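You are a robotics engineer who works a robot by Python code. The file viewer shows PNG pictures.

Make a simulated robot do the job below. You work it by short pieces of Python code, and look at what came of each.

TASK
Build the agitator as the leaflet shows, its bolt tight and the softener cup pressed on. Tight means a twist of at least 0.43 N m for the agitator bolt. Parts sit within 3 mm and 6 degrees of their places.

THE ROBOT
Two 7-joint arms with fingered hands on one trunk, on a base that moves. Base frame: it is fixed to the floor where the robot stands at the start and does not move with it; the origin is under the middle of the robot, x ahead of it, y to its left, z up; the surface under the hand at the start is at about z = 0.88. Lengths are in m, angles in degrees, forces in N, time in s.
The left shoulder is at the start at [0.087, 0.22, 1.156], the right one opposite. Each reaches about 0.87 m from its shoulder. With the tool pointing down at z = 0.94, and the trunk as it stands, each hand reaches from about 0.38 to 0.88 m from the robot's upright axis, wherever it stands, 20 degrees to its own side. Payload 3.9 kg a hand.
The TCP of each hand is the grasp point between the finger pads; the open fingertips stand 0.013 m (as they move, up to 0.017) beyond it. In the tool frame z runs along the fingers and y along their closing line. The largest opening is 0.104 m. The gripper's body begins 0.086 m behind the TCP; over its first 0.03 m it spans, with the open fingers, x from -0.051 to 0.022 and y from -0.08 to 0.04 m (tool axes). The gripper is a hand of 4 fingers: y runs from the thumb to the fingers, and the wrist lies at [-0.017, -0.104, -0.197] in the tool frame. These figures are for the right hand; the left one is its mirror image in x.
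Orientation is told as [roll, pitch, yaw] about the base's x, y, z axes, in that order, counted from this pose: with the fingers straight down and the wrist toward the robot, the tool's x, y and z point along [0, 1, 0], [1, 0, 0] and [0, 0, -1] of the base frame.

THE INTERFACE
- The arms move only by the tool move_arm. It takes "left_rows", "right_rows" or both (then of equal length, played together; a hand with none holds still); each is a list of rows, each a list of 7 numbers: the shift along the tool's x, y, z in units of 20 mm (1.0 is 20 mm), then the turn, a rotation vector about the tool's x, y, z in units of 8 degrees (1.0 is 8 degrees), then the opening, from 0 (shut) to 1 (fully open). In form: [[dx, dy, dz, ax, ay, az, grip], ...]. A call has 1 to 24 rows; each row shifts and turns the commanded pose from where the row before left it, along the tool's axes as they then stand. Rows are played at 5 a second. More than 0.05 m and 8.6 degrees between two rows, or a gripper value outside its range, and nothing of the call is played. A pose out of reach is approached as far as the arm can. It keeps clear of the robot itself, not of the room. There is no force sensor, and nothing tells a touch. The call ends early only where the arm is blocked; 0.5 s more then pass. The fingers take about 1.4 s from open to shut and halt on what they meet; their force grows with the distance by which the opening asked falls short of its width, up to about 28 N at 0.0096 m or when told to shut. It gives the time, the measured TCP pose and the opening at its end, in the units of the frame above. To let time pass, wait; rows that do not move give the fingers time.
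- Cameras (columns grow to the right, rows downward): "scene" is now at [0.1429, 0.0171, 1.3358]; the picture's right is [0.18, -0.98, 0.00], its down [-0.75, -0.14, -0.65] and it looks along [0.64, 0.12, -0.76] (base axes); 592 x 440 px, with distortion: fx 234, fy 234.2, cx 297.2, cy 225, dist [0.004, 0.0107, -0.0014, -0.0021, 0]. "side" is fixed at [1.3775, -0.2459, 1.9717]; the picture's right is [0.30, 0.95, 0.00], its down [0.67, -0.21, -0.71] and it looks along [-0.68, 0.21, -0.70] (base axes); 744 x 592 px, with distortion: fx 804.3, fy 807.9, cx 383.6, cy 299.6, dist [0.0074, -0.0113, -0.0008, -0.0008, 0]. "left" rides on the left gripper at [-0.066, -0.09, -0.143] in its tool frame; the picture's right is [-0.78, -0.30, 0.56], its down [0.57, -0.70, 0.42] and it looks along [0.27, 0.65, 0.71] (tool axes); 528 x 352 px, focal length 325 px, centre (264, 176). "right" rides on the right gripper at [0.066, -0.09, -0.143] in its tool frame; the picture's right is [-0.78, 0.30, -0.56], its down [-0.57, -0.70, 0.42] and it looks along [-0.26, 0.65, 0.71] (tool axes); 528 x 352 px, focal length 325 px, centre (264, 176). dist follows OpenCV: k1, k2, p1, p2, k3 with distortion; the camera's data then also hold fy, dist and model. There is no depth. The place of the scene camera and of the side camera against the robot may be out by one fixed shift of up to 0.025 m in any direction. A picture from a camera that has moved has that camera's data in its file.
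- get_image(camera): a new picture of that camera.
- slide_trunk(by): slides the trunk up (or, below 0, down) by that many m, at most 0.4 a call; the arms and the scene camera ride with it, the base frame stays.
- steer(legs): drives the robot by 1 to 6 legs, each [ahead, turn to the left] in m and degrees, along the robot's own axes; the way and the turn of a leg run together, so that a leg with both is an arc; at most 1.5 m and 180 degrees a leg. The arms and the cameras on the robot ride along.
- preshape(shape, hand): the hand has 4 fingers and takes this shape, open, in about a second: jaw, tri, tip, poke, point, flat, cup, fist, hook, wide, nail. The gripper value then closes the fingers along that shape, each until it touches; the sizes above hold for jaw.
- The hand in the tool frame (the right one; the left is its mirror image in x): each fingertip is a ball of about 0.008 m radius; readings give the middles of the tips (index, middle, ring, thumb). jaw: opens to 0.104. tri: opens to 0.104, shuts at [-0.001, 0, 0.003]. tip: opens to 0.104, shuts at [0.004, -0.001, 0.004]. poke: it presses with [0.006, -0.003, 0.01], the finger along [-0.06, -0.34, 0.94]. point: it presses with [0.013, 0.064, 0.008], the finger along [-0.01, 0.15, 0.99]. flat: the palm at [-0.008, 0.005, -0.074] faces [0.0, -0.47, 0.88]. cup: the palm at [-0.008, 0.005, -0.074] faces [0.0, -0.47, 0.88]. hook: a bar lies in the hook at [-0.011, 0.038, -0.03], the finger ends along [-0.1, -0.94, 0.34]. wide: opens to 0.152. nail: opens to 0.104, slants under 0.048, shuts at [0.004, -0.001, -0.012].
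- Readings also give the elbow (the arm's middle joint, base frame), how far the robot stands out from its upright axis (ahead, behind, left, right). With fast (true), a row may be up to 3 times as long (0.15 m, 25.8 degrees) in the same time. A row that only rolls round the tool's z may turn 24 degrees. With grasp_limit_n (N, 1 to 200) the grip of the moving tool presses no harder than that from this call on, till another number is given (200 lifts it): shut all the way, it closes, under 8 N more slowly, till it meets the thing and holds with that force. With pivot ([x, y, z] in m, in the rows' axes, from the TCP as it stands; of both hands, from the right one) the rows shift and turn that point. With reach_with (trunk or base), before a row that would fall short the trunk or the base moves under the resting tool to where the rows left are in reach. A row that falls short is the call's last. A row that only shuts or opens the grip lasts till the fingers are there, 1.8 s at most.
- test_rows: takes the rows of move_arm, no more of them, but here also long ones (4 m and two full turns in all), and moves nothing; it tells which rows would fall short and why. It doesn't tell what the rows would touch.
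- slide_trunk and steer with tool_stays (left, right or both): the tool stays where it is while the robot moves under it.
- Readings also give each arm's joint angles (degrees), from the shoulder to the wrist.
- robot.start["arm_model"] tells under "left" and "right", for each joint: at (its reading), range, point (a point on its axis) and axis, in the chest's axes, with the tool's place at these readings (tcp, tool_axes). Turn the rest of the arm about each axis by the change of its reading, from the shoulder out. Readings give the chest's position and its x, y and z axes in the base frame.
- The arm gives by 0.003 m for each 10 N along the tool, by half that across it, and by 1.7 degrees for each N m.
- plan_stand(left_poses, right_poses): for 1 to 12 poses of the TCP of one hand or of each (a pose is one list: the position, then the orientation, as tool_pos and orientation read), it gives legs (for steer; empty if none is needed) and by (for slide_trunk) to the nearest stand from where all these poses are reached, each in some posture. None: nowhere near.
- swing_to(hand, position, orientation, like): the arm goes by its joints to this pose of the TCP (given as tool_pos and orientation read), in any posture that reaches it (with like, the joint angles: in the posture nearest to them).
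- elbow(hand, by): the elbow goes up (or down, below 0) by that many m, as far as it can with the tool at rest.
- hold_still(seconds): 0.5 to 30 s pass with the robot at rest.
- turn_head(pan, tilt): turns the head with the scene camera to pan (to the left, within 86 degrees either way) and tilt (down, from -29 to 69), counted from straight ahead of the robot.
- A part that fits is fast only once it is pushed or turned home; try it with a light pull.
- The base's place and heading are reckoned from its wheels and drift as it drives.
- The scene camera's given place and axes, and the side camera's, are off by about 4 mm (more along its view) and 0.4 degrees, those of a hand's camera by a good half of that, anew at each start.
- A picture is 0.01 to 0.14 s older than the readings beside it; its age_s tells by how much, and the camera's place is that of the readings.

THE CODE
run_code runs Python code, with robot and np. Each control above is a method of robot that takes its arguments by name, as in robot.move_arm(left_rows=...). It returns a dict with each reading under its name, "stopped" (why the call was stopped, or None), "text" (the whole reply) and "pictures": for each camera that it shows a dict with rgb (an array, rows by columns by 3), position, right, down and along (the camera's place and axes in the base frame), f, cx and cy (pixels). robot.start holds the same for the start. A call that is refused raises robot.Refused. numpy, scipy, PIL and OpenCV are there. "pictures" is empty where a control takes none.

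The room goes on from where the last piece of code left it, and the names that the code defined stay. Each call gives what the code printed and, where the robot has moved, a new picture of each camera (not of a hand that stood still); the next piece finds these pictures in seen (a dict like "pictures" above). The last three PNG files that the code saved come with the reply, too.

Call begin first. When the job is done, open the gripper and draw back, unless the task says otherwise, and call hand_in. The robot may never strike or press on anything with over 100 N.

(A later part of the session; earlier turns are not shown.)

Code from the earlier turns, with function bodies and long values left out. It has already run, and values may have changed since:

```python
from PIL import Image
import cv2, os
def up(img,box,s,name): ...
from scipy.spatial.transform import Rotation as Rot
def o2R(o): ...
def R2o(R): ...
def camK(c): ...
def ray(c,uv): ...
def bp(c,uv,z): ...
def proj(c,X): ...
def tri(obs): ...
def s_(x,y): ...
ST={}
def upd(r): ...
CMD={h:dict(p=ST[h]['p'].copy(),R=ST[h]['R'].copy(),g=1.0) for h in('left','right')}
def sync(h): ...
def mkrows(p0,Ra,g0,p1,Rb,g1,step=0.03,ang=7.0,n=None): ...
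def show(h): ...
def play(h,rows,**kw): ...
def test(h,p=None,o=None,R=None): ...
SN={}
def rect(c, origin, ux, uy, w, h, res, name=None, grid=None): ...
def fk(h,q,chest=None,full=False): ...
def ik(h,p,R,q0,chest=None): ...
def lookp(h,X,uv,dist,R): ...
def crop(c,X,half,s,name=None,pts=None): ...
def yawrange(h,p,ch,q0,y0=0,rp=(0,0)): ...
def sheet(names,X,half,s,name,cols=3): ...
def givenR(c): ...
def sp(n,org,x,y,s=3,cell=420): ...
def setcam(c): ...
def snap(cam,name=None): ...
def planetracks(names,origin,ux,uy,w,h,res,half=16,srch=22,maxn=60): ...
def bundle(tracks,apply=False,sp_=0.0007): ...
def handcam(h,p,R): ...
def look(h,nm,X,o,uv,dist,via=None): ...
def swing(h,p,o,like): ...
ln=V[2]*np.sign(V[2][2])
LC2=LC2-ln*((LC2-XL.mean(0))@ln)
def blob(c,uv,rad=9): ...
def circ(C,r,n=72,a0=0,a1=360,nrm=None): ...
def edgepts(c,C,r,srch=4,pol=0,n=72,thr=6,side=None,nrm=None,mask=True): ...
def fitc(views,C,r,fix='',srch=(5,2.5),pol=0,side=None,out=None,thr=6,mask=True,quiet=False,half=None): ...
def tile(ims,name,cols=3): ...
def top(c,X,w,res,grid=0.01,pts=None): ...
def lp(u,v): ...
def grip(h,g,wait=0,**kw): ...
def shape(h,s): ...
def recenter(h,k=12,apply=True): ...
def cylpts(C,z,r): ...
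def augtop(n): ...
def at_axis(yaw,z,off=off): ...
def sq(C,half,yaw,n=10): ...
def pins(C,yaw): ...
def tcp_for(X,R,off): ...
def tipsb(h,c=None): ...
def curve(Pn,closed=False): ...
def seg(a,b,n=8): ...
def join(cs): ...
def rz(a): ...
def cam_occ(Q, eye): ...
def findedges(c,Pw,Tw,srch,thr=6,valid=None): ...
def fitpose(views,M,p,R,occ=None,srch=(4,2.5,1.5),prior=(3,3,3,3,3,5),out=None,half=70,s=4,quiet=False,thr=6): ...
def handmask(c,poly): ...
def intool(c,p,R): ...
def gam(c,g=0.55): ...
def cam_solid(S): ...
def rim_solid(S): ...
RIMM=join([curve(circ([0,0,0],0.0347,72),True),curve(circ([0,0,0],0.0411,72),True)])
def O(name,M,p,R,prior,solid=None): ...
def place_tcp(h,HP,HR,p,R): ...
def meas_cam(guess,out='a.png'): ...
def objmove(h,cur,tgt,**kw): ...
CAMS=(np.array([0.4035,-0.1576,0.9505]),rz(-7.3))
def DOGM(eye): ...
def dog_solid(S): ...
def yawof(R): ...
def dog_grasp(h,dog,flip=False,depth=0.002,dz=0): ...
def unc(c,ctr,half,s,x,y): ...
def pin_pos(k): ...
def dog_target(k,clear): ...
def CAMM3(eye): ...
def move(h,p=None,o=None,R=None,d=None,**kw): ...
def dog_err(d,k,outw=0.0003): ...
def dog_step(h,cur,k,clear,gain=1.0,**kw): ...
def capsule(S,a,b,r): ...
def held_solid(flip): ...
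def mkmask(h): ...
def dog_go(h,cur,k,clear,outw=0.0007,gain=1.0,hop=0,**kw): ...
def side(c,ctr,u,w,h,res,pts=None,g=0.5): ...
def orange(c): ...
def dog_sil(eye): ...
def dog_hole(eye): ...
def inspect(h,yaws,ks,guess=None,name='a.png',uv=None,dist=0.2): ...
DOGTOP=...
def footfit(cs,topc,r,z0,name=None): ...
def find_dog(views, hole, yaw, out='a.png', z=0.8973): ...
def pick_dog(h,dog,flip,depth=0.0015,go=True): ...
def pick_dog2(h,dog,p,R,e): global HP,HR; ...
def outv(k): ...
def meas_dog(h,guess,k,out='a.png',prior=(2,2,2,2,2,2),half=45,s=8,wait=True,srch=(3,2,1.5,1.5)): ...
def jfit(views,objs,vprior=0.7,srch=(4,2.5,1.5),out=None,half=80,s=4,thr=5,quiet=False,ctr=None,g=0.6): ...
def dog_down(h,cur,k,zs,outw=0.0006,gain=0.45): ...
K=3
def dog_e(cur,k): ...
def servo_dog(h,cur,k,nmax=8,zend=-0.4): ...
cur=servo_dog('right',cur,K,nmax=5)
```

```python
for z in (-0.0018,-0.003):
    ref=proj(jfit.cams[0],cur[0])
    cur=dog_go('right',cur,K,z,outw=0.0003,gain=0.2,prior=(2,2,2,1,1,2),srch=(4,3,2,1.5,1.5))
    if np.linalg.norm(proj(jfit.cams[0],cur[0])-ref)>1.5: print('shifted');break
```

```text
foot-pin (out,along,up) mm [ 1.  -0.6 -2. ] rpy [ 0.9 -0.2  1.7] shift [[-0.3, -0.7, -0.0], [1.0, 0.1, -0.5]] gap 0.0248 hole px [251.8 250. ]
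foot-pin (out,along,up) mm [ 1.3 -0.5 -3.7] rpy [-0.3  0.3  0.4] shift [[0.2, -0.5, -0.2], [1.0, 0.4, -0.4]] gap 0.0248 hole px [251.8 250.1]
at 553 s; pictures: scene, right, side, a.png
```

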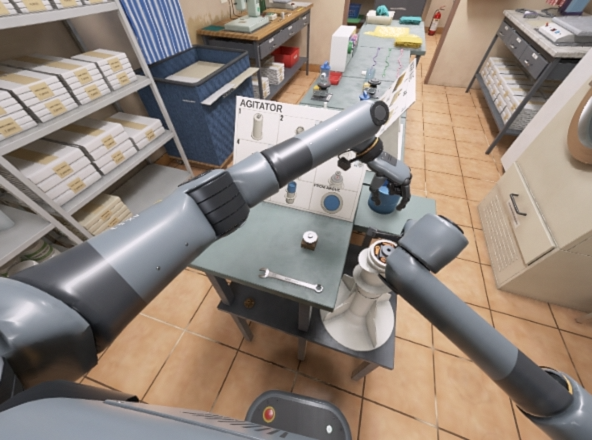

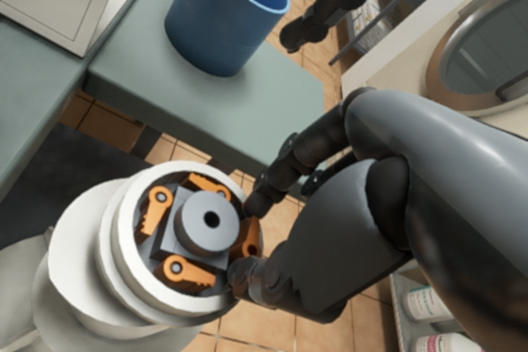

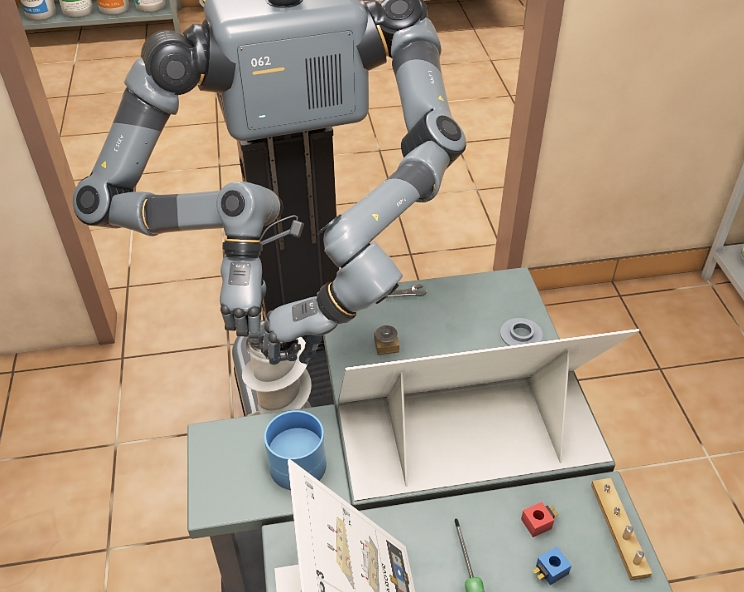

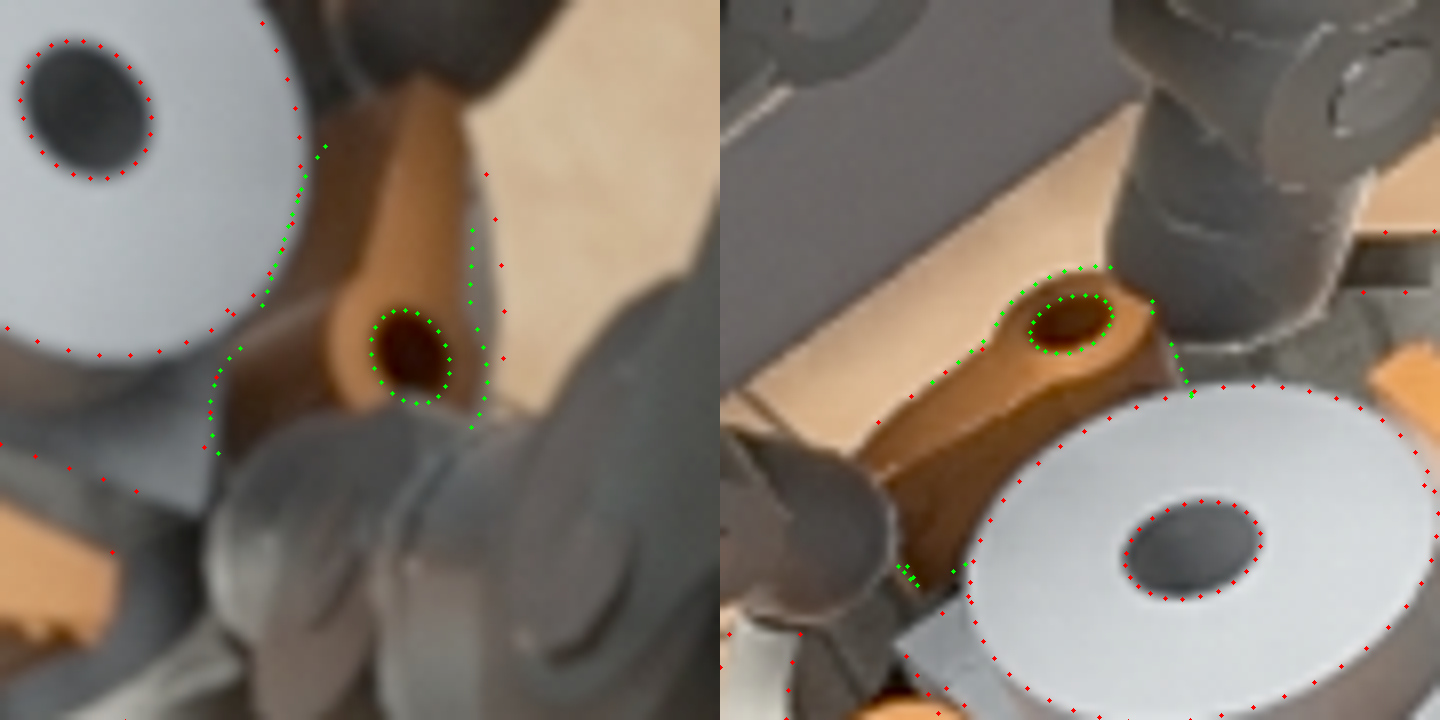

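```python
move('right',d=-0.0005*outv(K)+[0,0,-0.0012],n=3,learn=False)
cur=meas_dog('right',(cur[0]-[0,0,0.0012],cur[1]),K,prior=(2,2,2,1,1,2))
grip('right',0.335,2)
snap('left','rel')
move('right',d=[0,0,0.04],step=0.006,learn=False)
snap('left','rel2');snap('right','rel3')
tile([crop(gam(SN[n],0.7),pin_pos(K),60,5) for n in('rel','rel2','rel3')],'b.png')
```

```text
foot-pin (out,along,up) mm [ 0.3 -0.9 -4. ] rpy [0.7 0.1 1.7] shift [[-0.3, -0.3, 0.4], [0.9, 0.3, -0.5]] gap 0.0248 hole px [251.9 249.6]
at 558 s; pictures: scene, right, side, a.png, b.png
```

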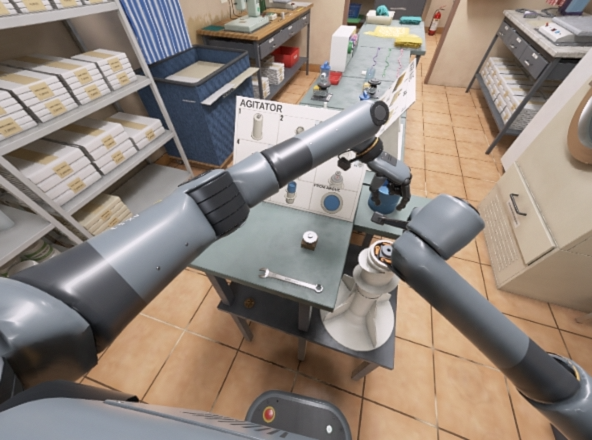

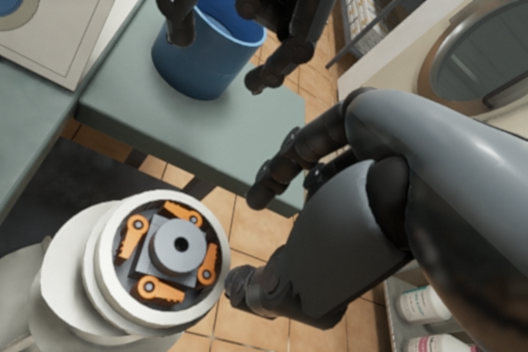

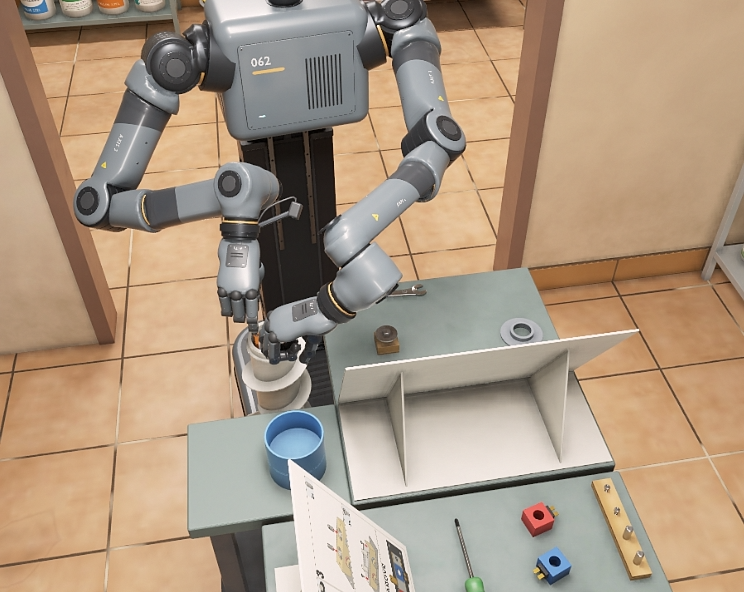

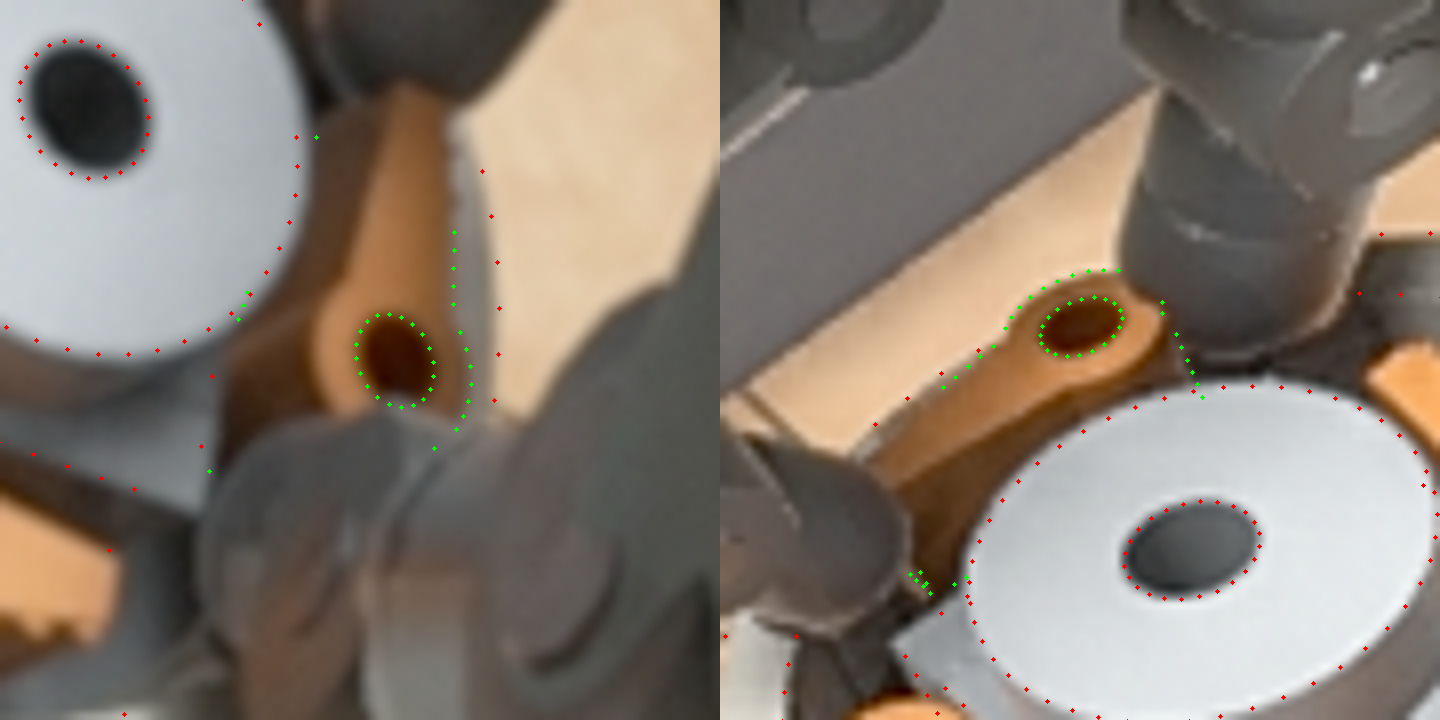

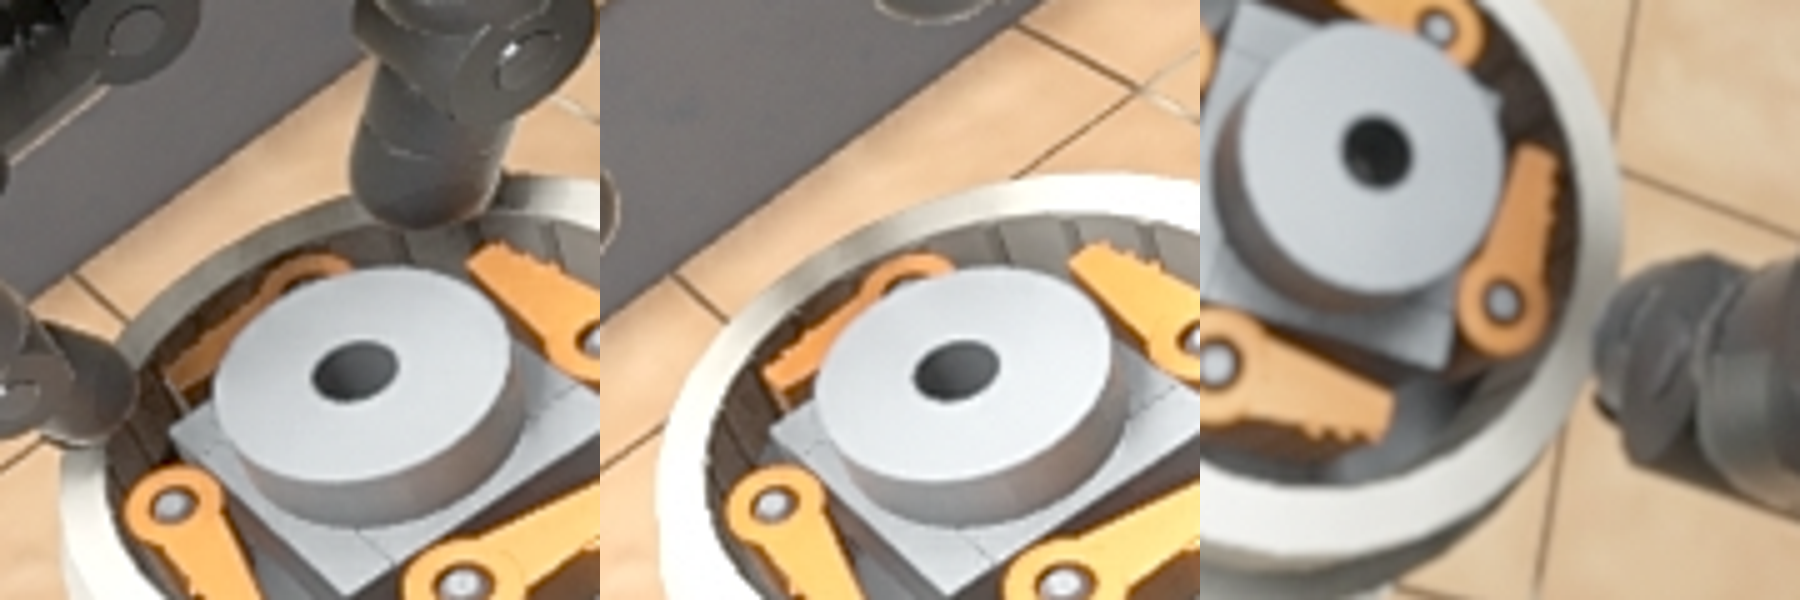

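```python
move('right',d=[0.0,-0.04,0.04],step=0.015)
move('right',p=[0.46,-0.38,1.06],o=[0,0,25])
print(ST['right']['q'])
move('left',d=[-0.01,0.01,0.02])
res=inspect('left',[-90,-10],[0,1,2,3])
print([k for k in SN.keys()])
```

```text
[13.4, 57.6, 6.2, 111.3, 68.0, -81.3, -3.7]
dog 0 top - pin top mm [ 0.3  0.2 -0.5] rpy vs nominal [ 0.   0.4 -5.1]
dog 1 top - pin top mm [ 0.   0.3 -0.4] rpy vs nominal [-0.2  0.3  0.7]
dog 2 top - pin top mm [-0.1 -0.2 -0.5] rpy vs nominal [-0.1 -0.2  2.8]
dog 3 top - pin top mm [-0.2 -0.3 -0.2] rpy vs nominal [ 0.1 -0.4  1.6]
cam [ 0.4035 -0.1576  0.9505] -7.060523185094011 rim [ 0.403  -0.1574  0.9383] [[0.0017, 0.0009, 0.0], [0.0005, -0.0011, 0.0]]
['L1', 'L2', 'L3', 'L4', 'L5', 'L6', 'L0', 'R0', 'LA1', 'LA2', 'RB1', 'RB4', 'RC0', 'RC1', 'RC2', 'RC3', 'RC4', 'RC5', 'RD1', 'RD2', 'RD3', 'RD4', 'RD5', 'RD6', 'LC0', 'LC1', 'LC2', 'LC3', 'LC4', 'LC5', 'LE1', 'shape_tri', 'shape_tip', 'shape_nail', 'G1', 'G2', 'G3', 'G4', 'G5', 'G6', 'G7', 'H1', 'H2', 'G8', 'H3', 'G9', 'H4', 'G10', 'A1', 'A2', 'A3', 'P4a', 'P4b', 'P5a', 'C1', 'C2', 'C3', 'C4', 'C5', 'C6', 'C8', 'C7', 'C9', 'C10', 'D1', 'D2', 'D3', 'E1', 'E2', 'E3', 'F1', 'F2', 'F3', 'F4', 'F5', 'F6', 'F7', 'I0', 'own', 'obs', 'I1', 'ins0', 'ins1', 'E4', 'E5', 'pk0', 'pk1', 'pk2', 'pk3', 'I2', 'd3a', 'd3b', 'cupL', 'rel', 'rel2', 'rel3']
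at 566 s; pictures: scene, right, left, side, a.png, b.png
```

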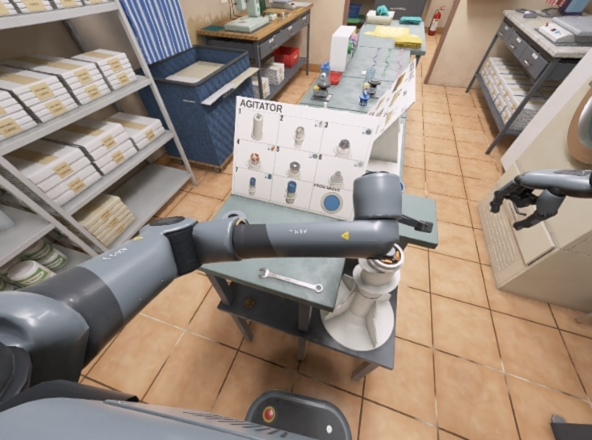

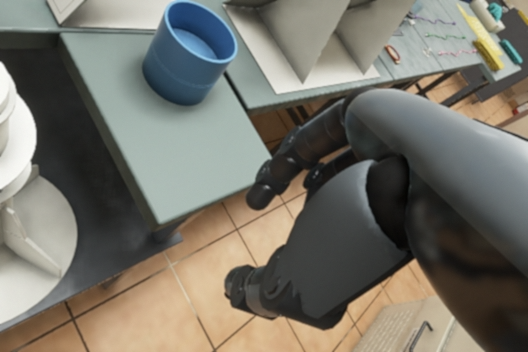

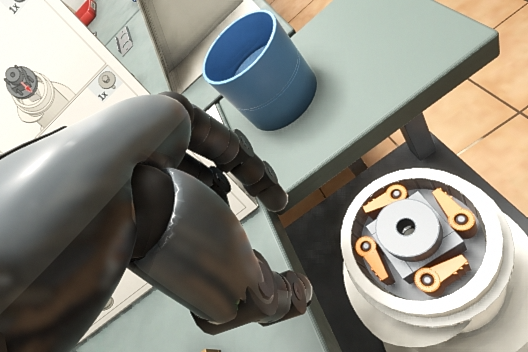

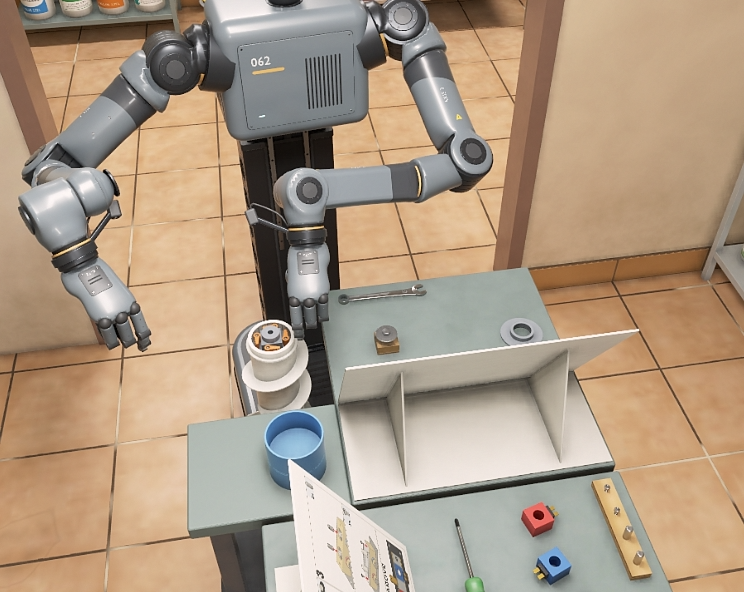

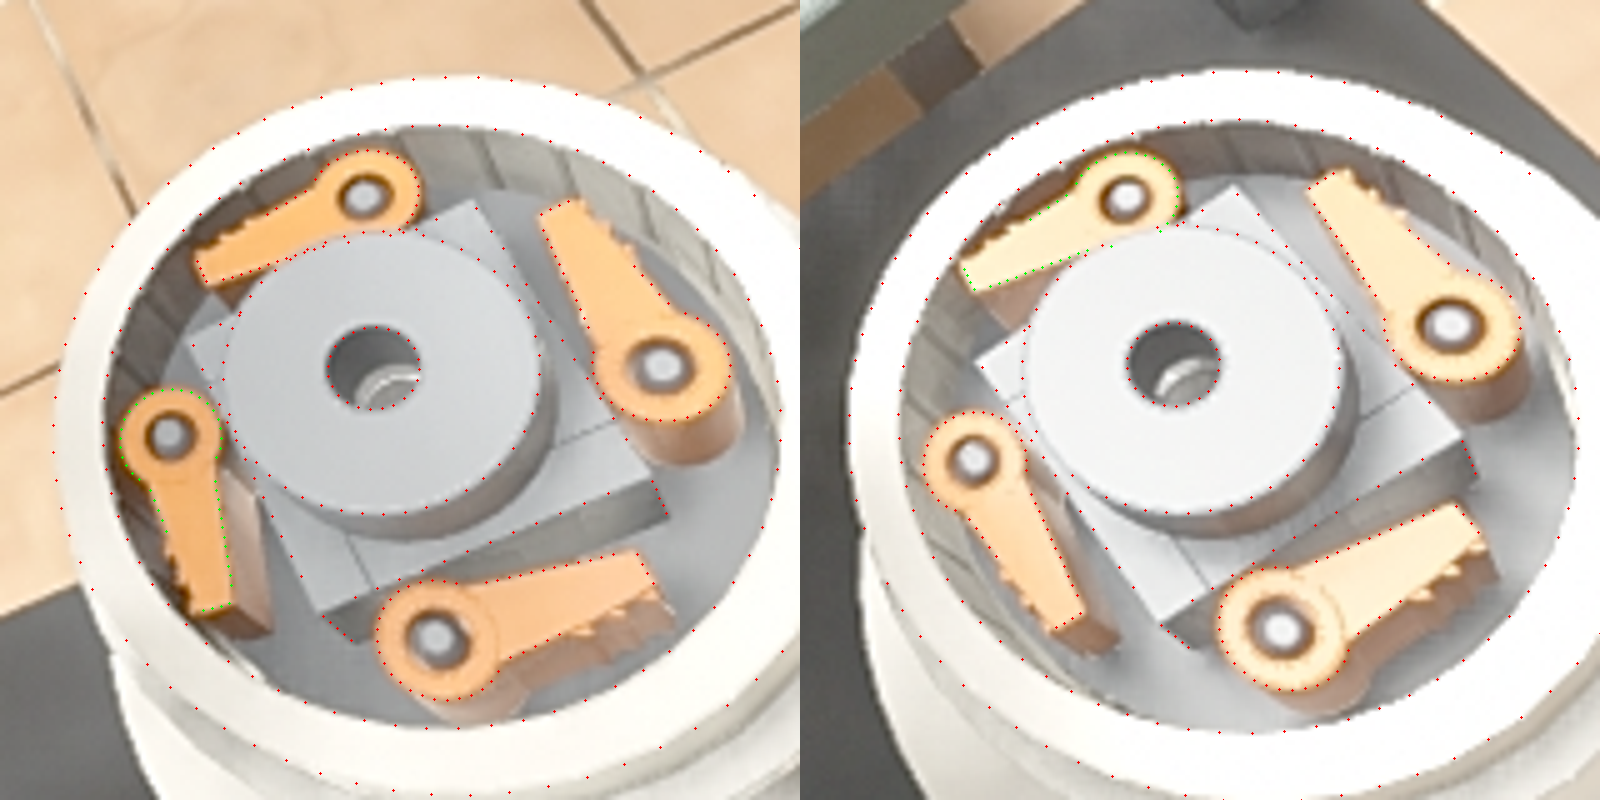

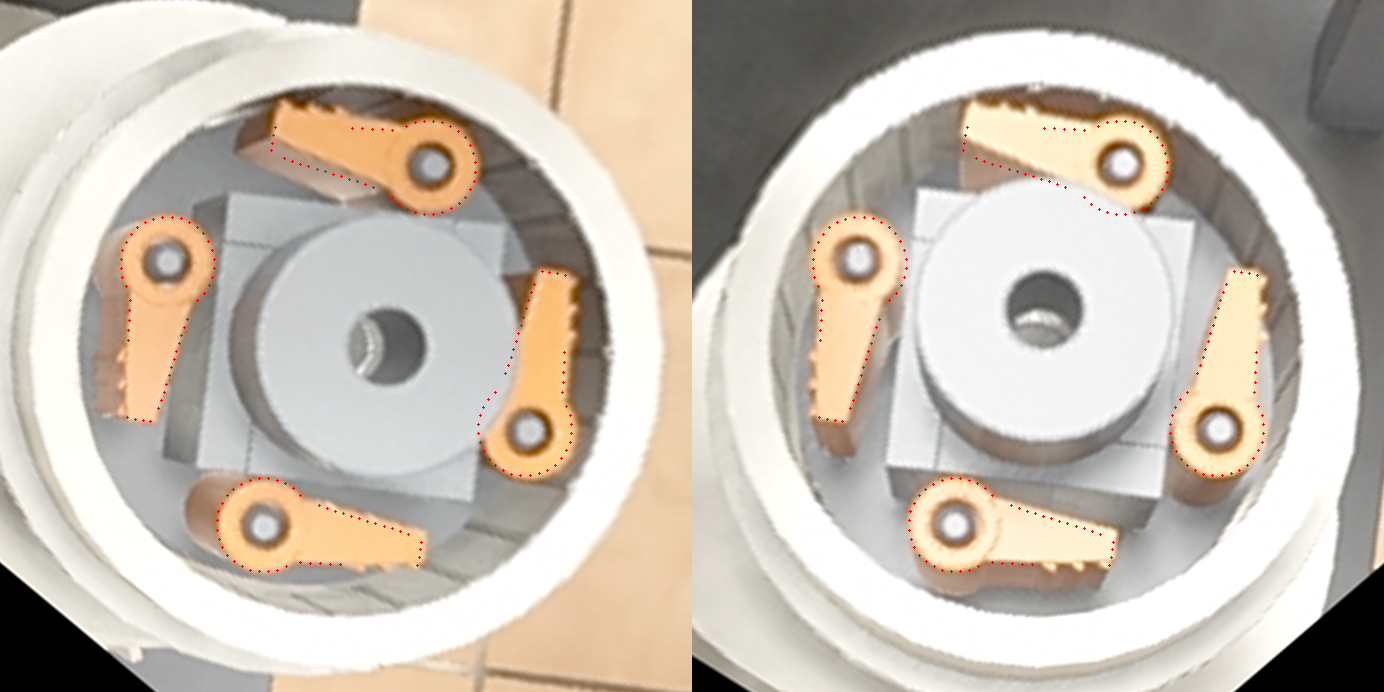

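```python
RIM=res[-1][0]
ims=[]
for n in ('P4a','P4b','P5a'):
    ims.append(np.array(Image.fromarray(SN[n]['rgb']).resize((1056,704),Image.BICUBIC)))
tile(ims[:2],'a.png');tile(ims[2:],'b.png')
```

```text
at 566 s; pictures: b.png
```

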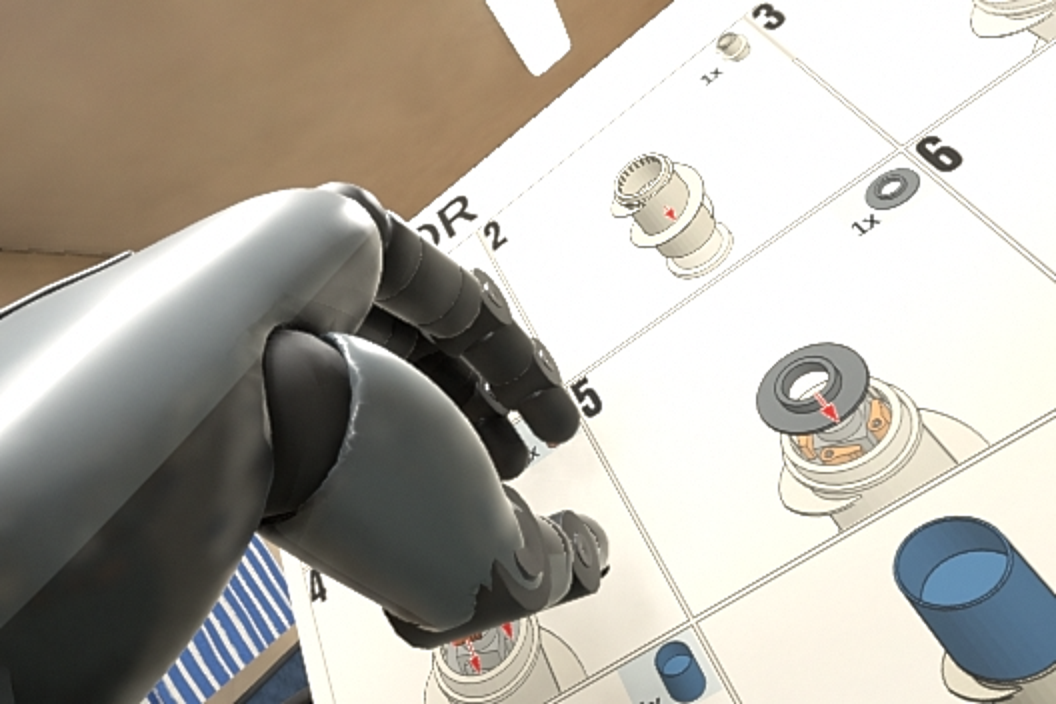

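```python
ims=[np.array(Image.fromarray(SN[n]['rgb']).resize((792,528),Image.BICUBIC)) for n in('P4a','P4b')]
tile(ims,'a.png')
print(LC2,ln)
```

```text
[0.6333 0.1221 1.014 ] [-0.8591  0.1117  0.4994]
at 566 s; pictures: a.png
```

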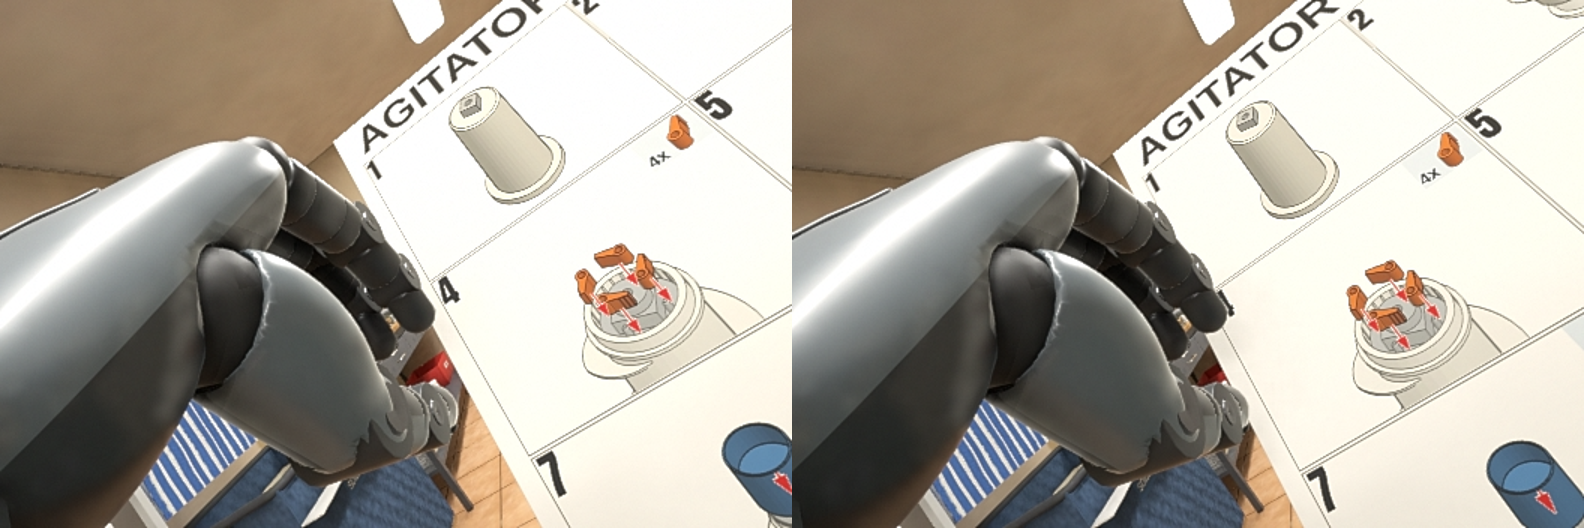

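```python
r=shape('right','poke');print(ST['right']['tips'],ST['right']['gap'])
R=o2R([0,-10,-70]);tail=dog_target(0,0)[0]+rz(-5.2)@dog_target(0,0)[1]@[0.0145,0,0];print(tail)
p=lookp('left',tail+[0,0,0.008],(430,130),0.24,R);print(p)
move('left',d=[0,0.03,0.03]);move('left',p,R=R)
Rp=o2R([0,0,20]);tipo=np.array([0.006,-0.003,0.010])
move('right',tcp_for(tail+[0,0,0.07],Rp,tipo),R=Rp);move('right',tcp_for(tail+[0,0,0.035],Rp,tipo),step=0.01)
upd(robot.hold_still(seconds=0.5));print(ST['right']['tips'],ST['right']['q'])
snap('left','pokeL');snap('right','pokeR')
ims=[]
for n in('pokeL','pokeR'):
    c=SN[n];ct=tail+[0,0,0.035];a=crop(gam(c,0.6),ct,45,8).copy();o_=np.round(proj(c,ct)-45)
    for X,col in ((ST['right']['p']+ST['right']['R']@tipo,(255,0,0)),(ST['right']['p']+ST['right']['R']@ST['right']['tips'][0],(0,255,0))):
        u=(proj(c,X)-o_+0.5)*8;cv2.circle(a,(int(u[0]),int(u[1])),3,col,-1)
    ims.append(a)
tile(ims,'a.png')
```

```text
[[ 0.0068  0.0042  0.0051]
 [-0.0108 -0.0027 -0.0393]
 [-0.0301 -0.0071 -0.0512]
 [ 0.0116 -0.0001 -0.0363]] 0.0
[ 0.4306 -0.1544  0.9546]
[ 0.5151 -0.0718  1.0094]
[[ 0.0077  0.0004  0.002 ]
 [-0.0109 -0.0035 -0.0456]
 [-0.0297 -0.0066 -0.0539]
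 [ 0.007  -0.0029 -0.0399]] [19.9, 45.9, -26.0, 127.1, 36.4, -80.5, 30.8]
at 575 s; pictures: scene, right, left, side, a.png
```

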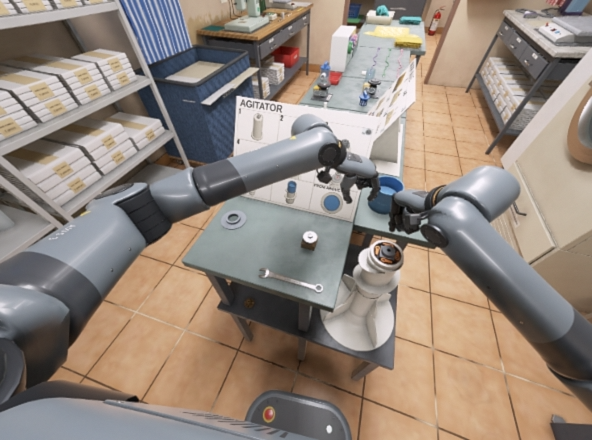

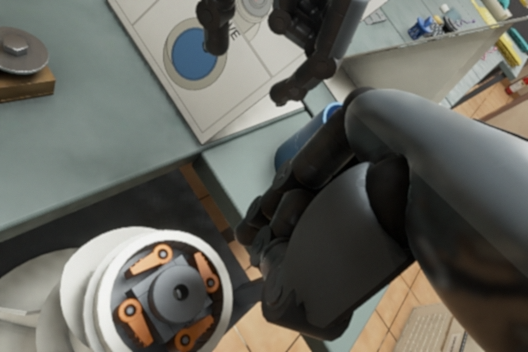

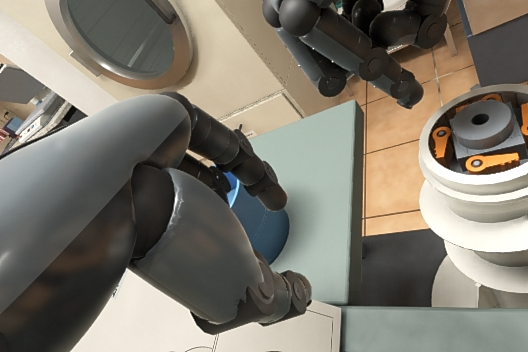

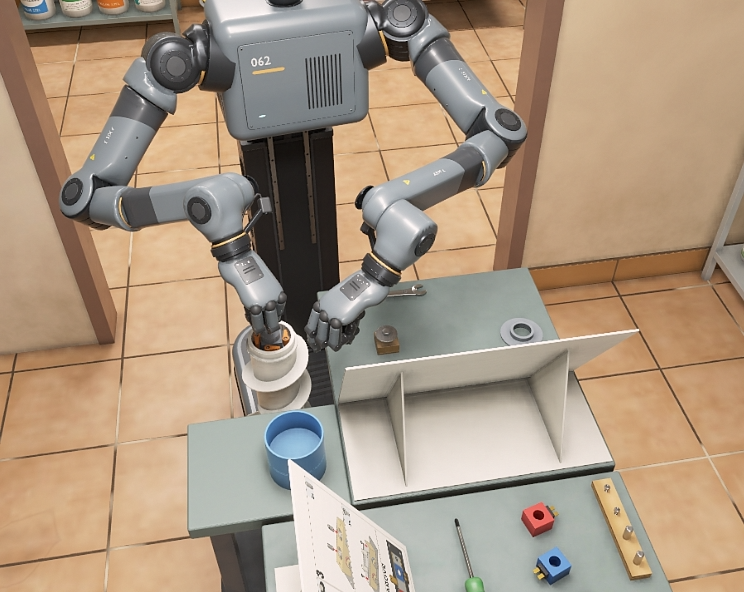

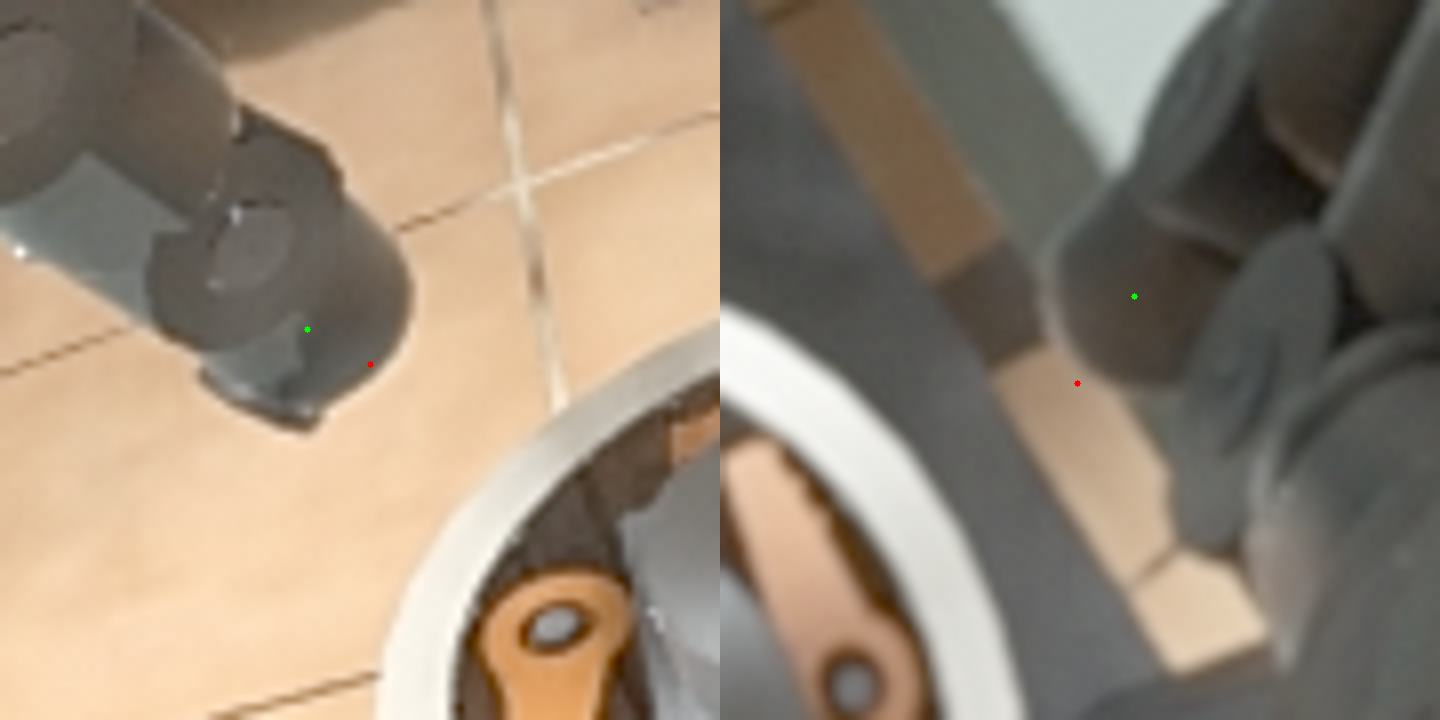

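```python
D0p=res[0][0];D0R=res[0][1]
Rp=o2R([0,0,-10]);ball=np.array([0.0075,0.0002,0.002])
pt=D0p+D0R@[0.0135,-0.0012,0];print(pt,np.linalg.norm((pt-CAMS[0])[:2]))
move('right',tcp_for(pt+[0,0,0.035],Rp,ball),R=Rp,step=0.01)
move('right',tcp_for(pt+[0,0,0.016],Rp,ball),R=Rp,step=0.004)
def pokeview(name='a.png'):
    upd(robot.hold_still(seconds=0.5));snap('left','pokeL');snap('right','pokeR')
    rs=jfit(['pokeL','pokeR'],[O('cam',CAMM3,CAMS[0],CAMS[1],[.05]*6,cam_solid),O('rim',RIMM,RIM,np.eye(3),[.3,.3,.1,.05,.05,.05],rim_solid)],quiet=True)
    B=ST['right']['p']+jfit.shift[1]+ST['right']['R']@ball
    print('ball in dog frame mm',(D0R.T@(B-D0p)*1000).round(1),'shift',(jfit.shift*1000).round(1).tolist())
    ims=[]
    for c in jfit.cams:
        ct=pt+[0,0,0.004];a=crop(gam(c,0.6),ct,40,9).copy();o_=np.round(proj(c,ct)-40)
        for X in D0p+DOGTOP[0]@dog_target(0,0)[1].T:
            u=(proj(c,X)-o_+0.5)*9;cv2.circle(a,(int(u[0]),int(u[1])),2,(255,0,0),-1)
        u=(proj(c,B)-o_+0.5)*9;rr=0.008/np.linalg.norm(B-np.array(c['position']))*325*9
        cv2.circle(a,(int(u[0]),int(u[1])),int(rr),(0,255,0),1)
        ims.append(a)
    tile(ims,name)
pokeview()
```

```text
[ 0.4318 -0.1555  0.9388] 0.028370952301614343
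ball in dog frame mm [11.9 -2.8 16.5] shift [[0.4, -0.1, -0.3], [0.6, -1.1, -0.1]]
at 578 s; pictures: scene, right, side, a.png
```

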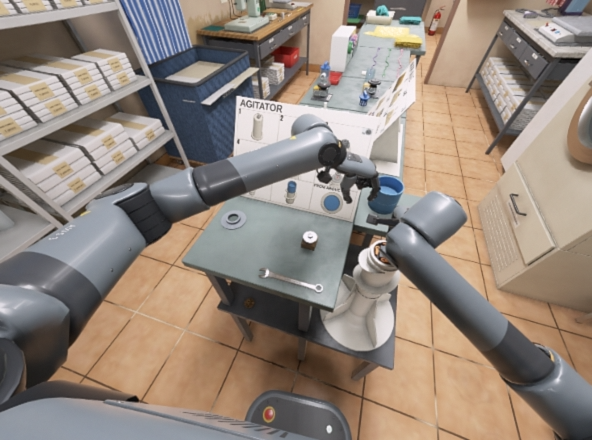

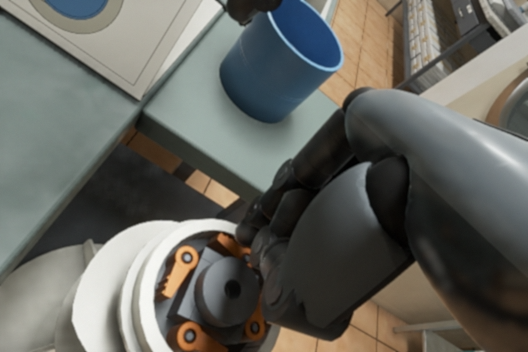

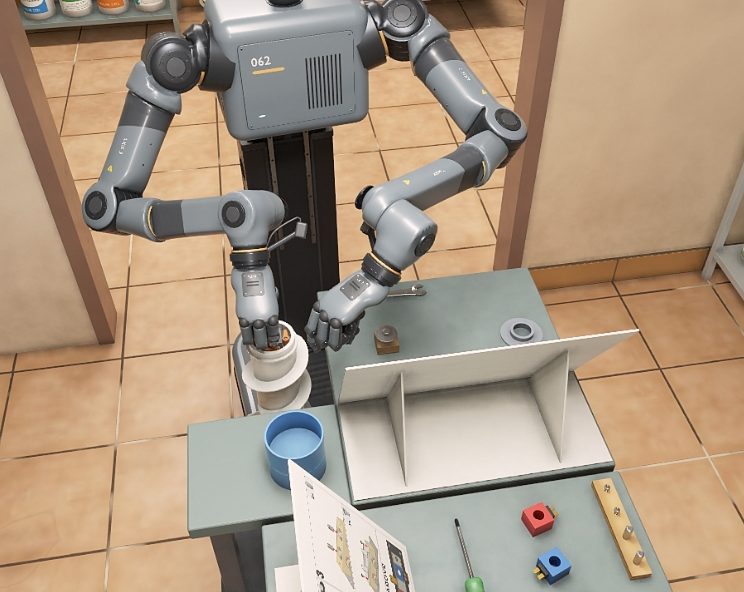

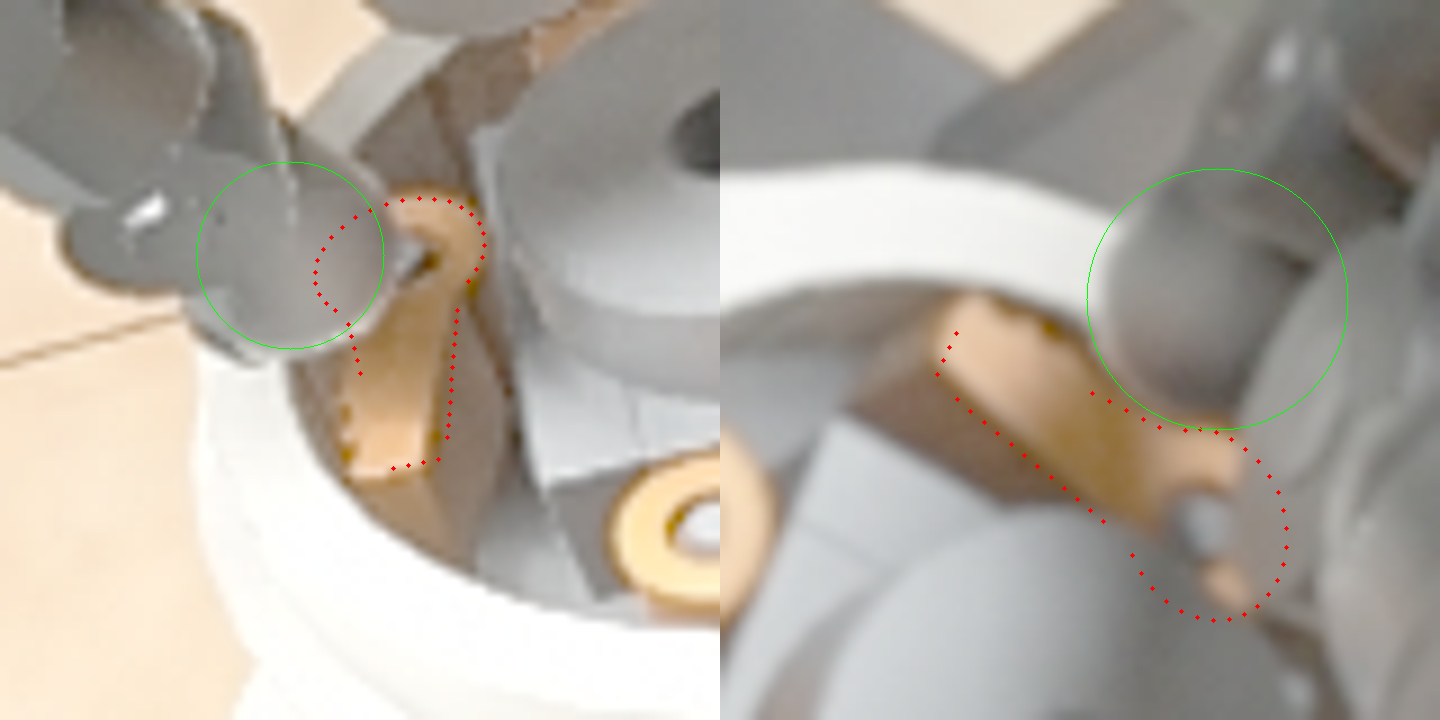

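```python
move('right',d=D0R@[0.002,0.0006,0]+[0,0,-0.005],n=5,learn=False);pokeview('b.png')
move('right',d=[0,0,-0.0025],n=3,learn=False);pokeview()
```

```text
ball in dog frame mm [13.9 -0.6 10.6] shift [[0.3, -0.2, -0.4], [-0.5, -0.8, -0.4]]
ball in dog frame mm [13.6  0.4  7.6] shift [[0.3, -0.1, -0.3], [-0.7, -1.0, 0.0]]
at 581 s; pictures: scene, right, side, b.png, a.png
```

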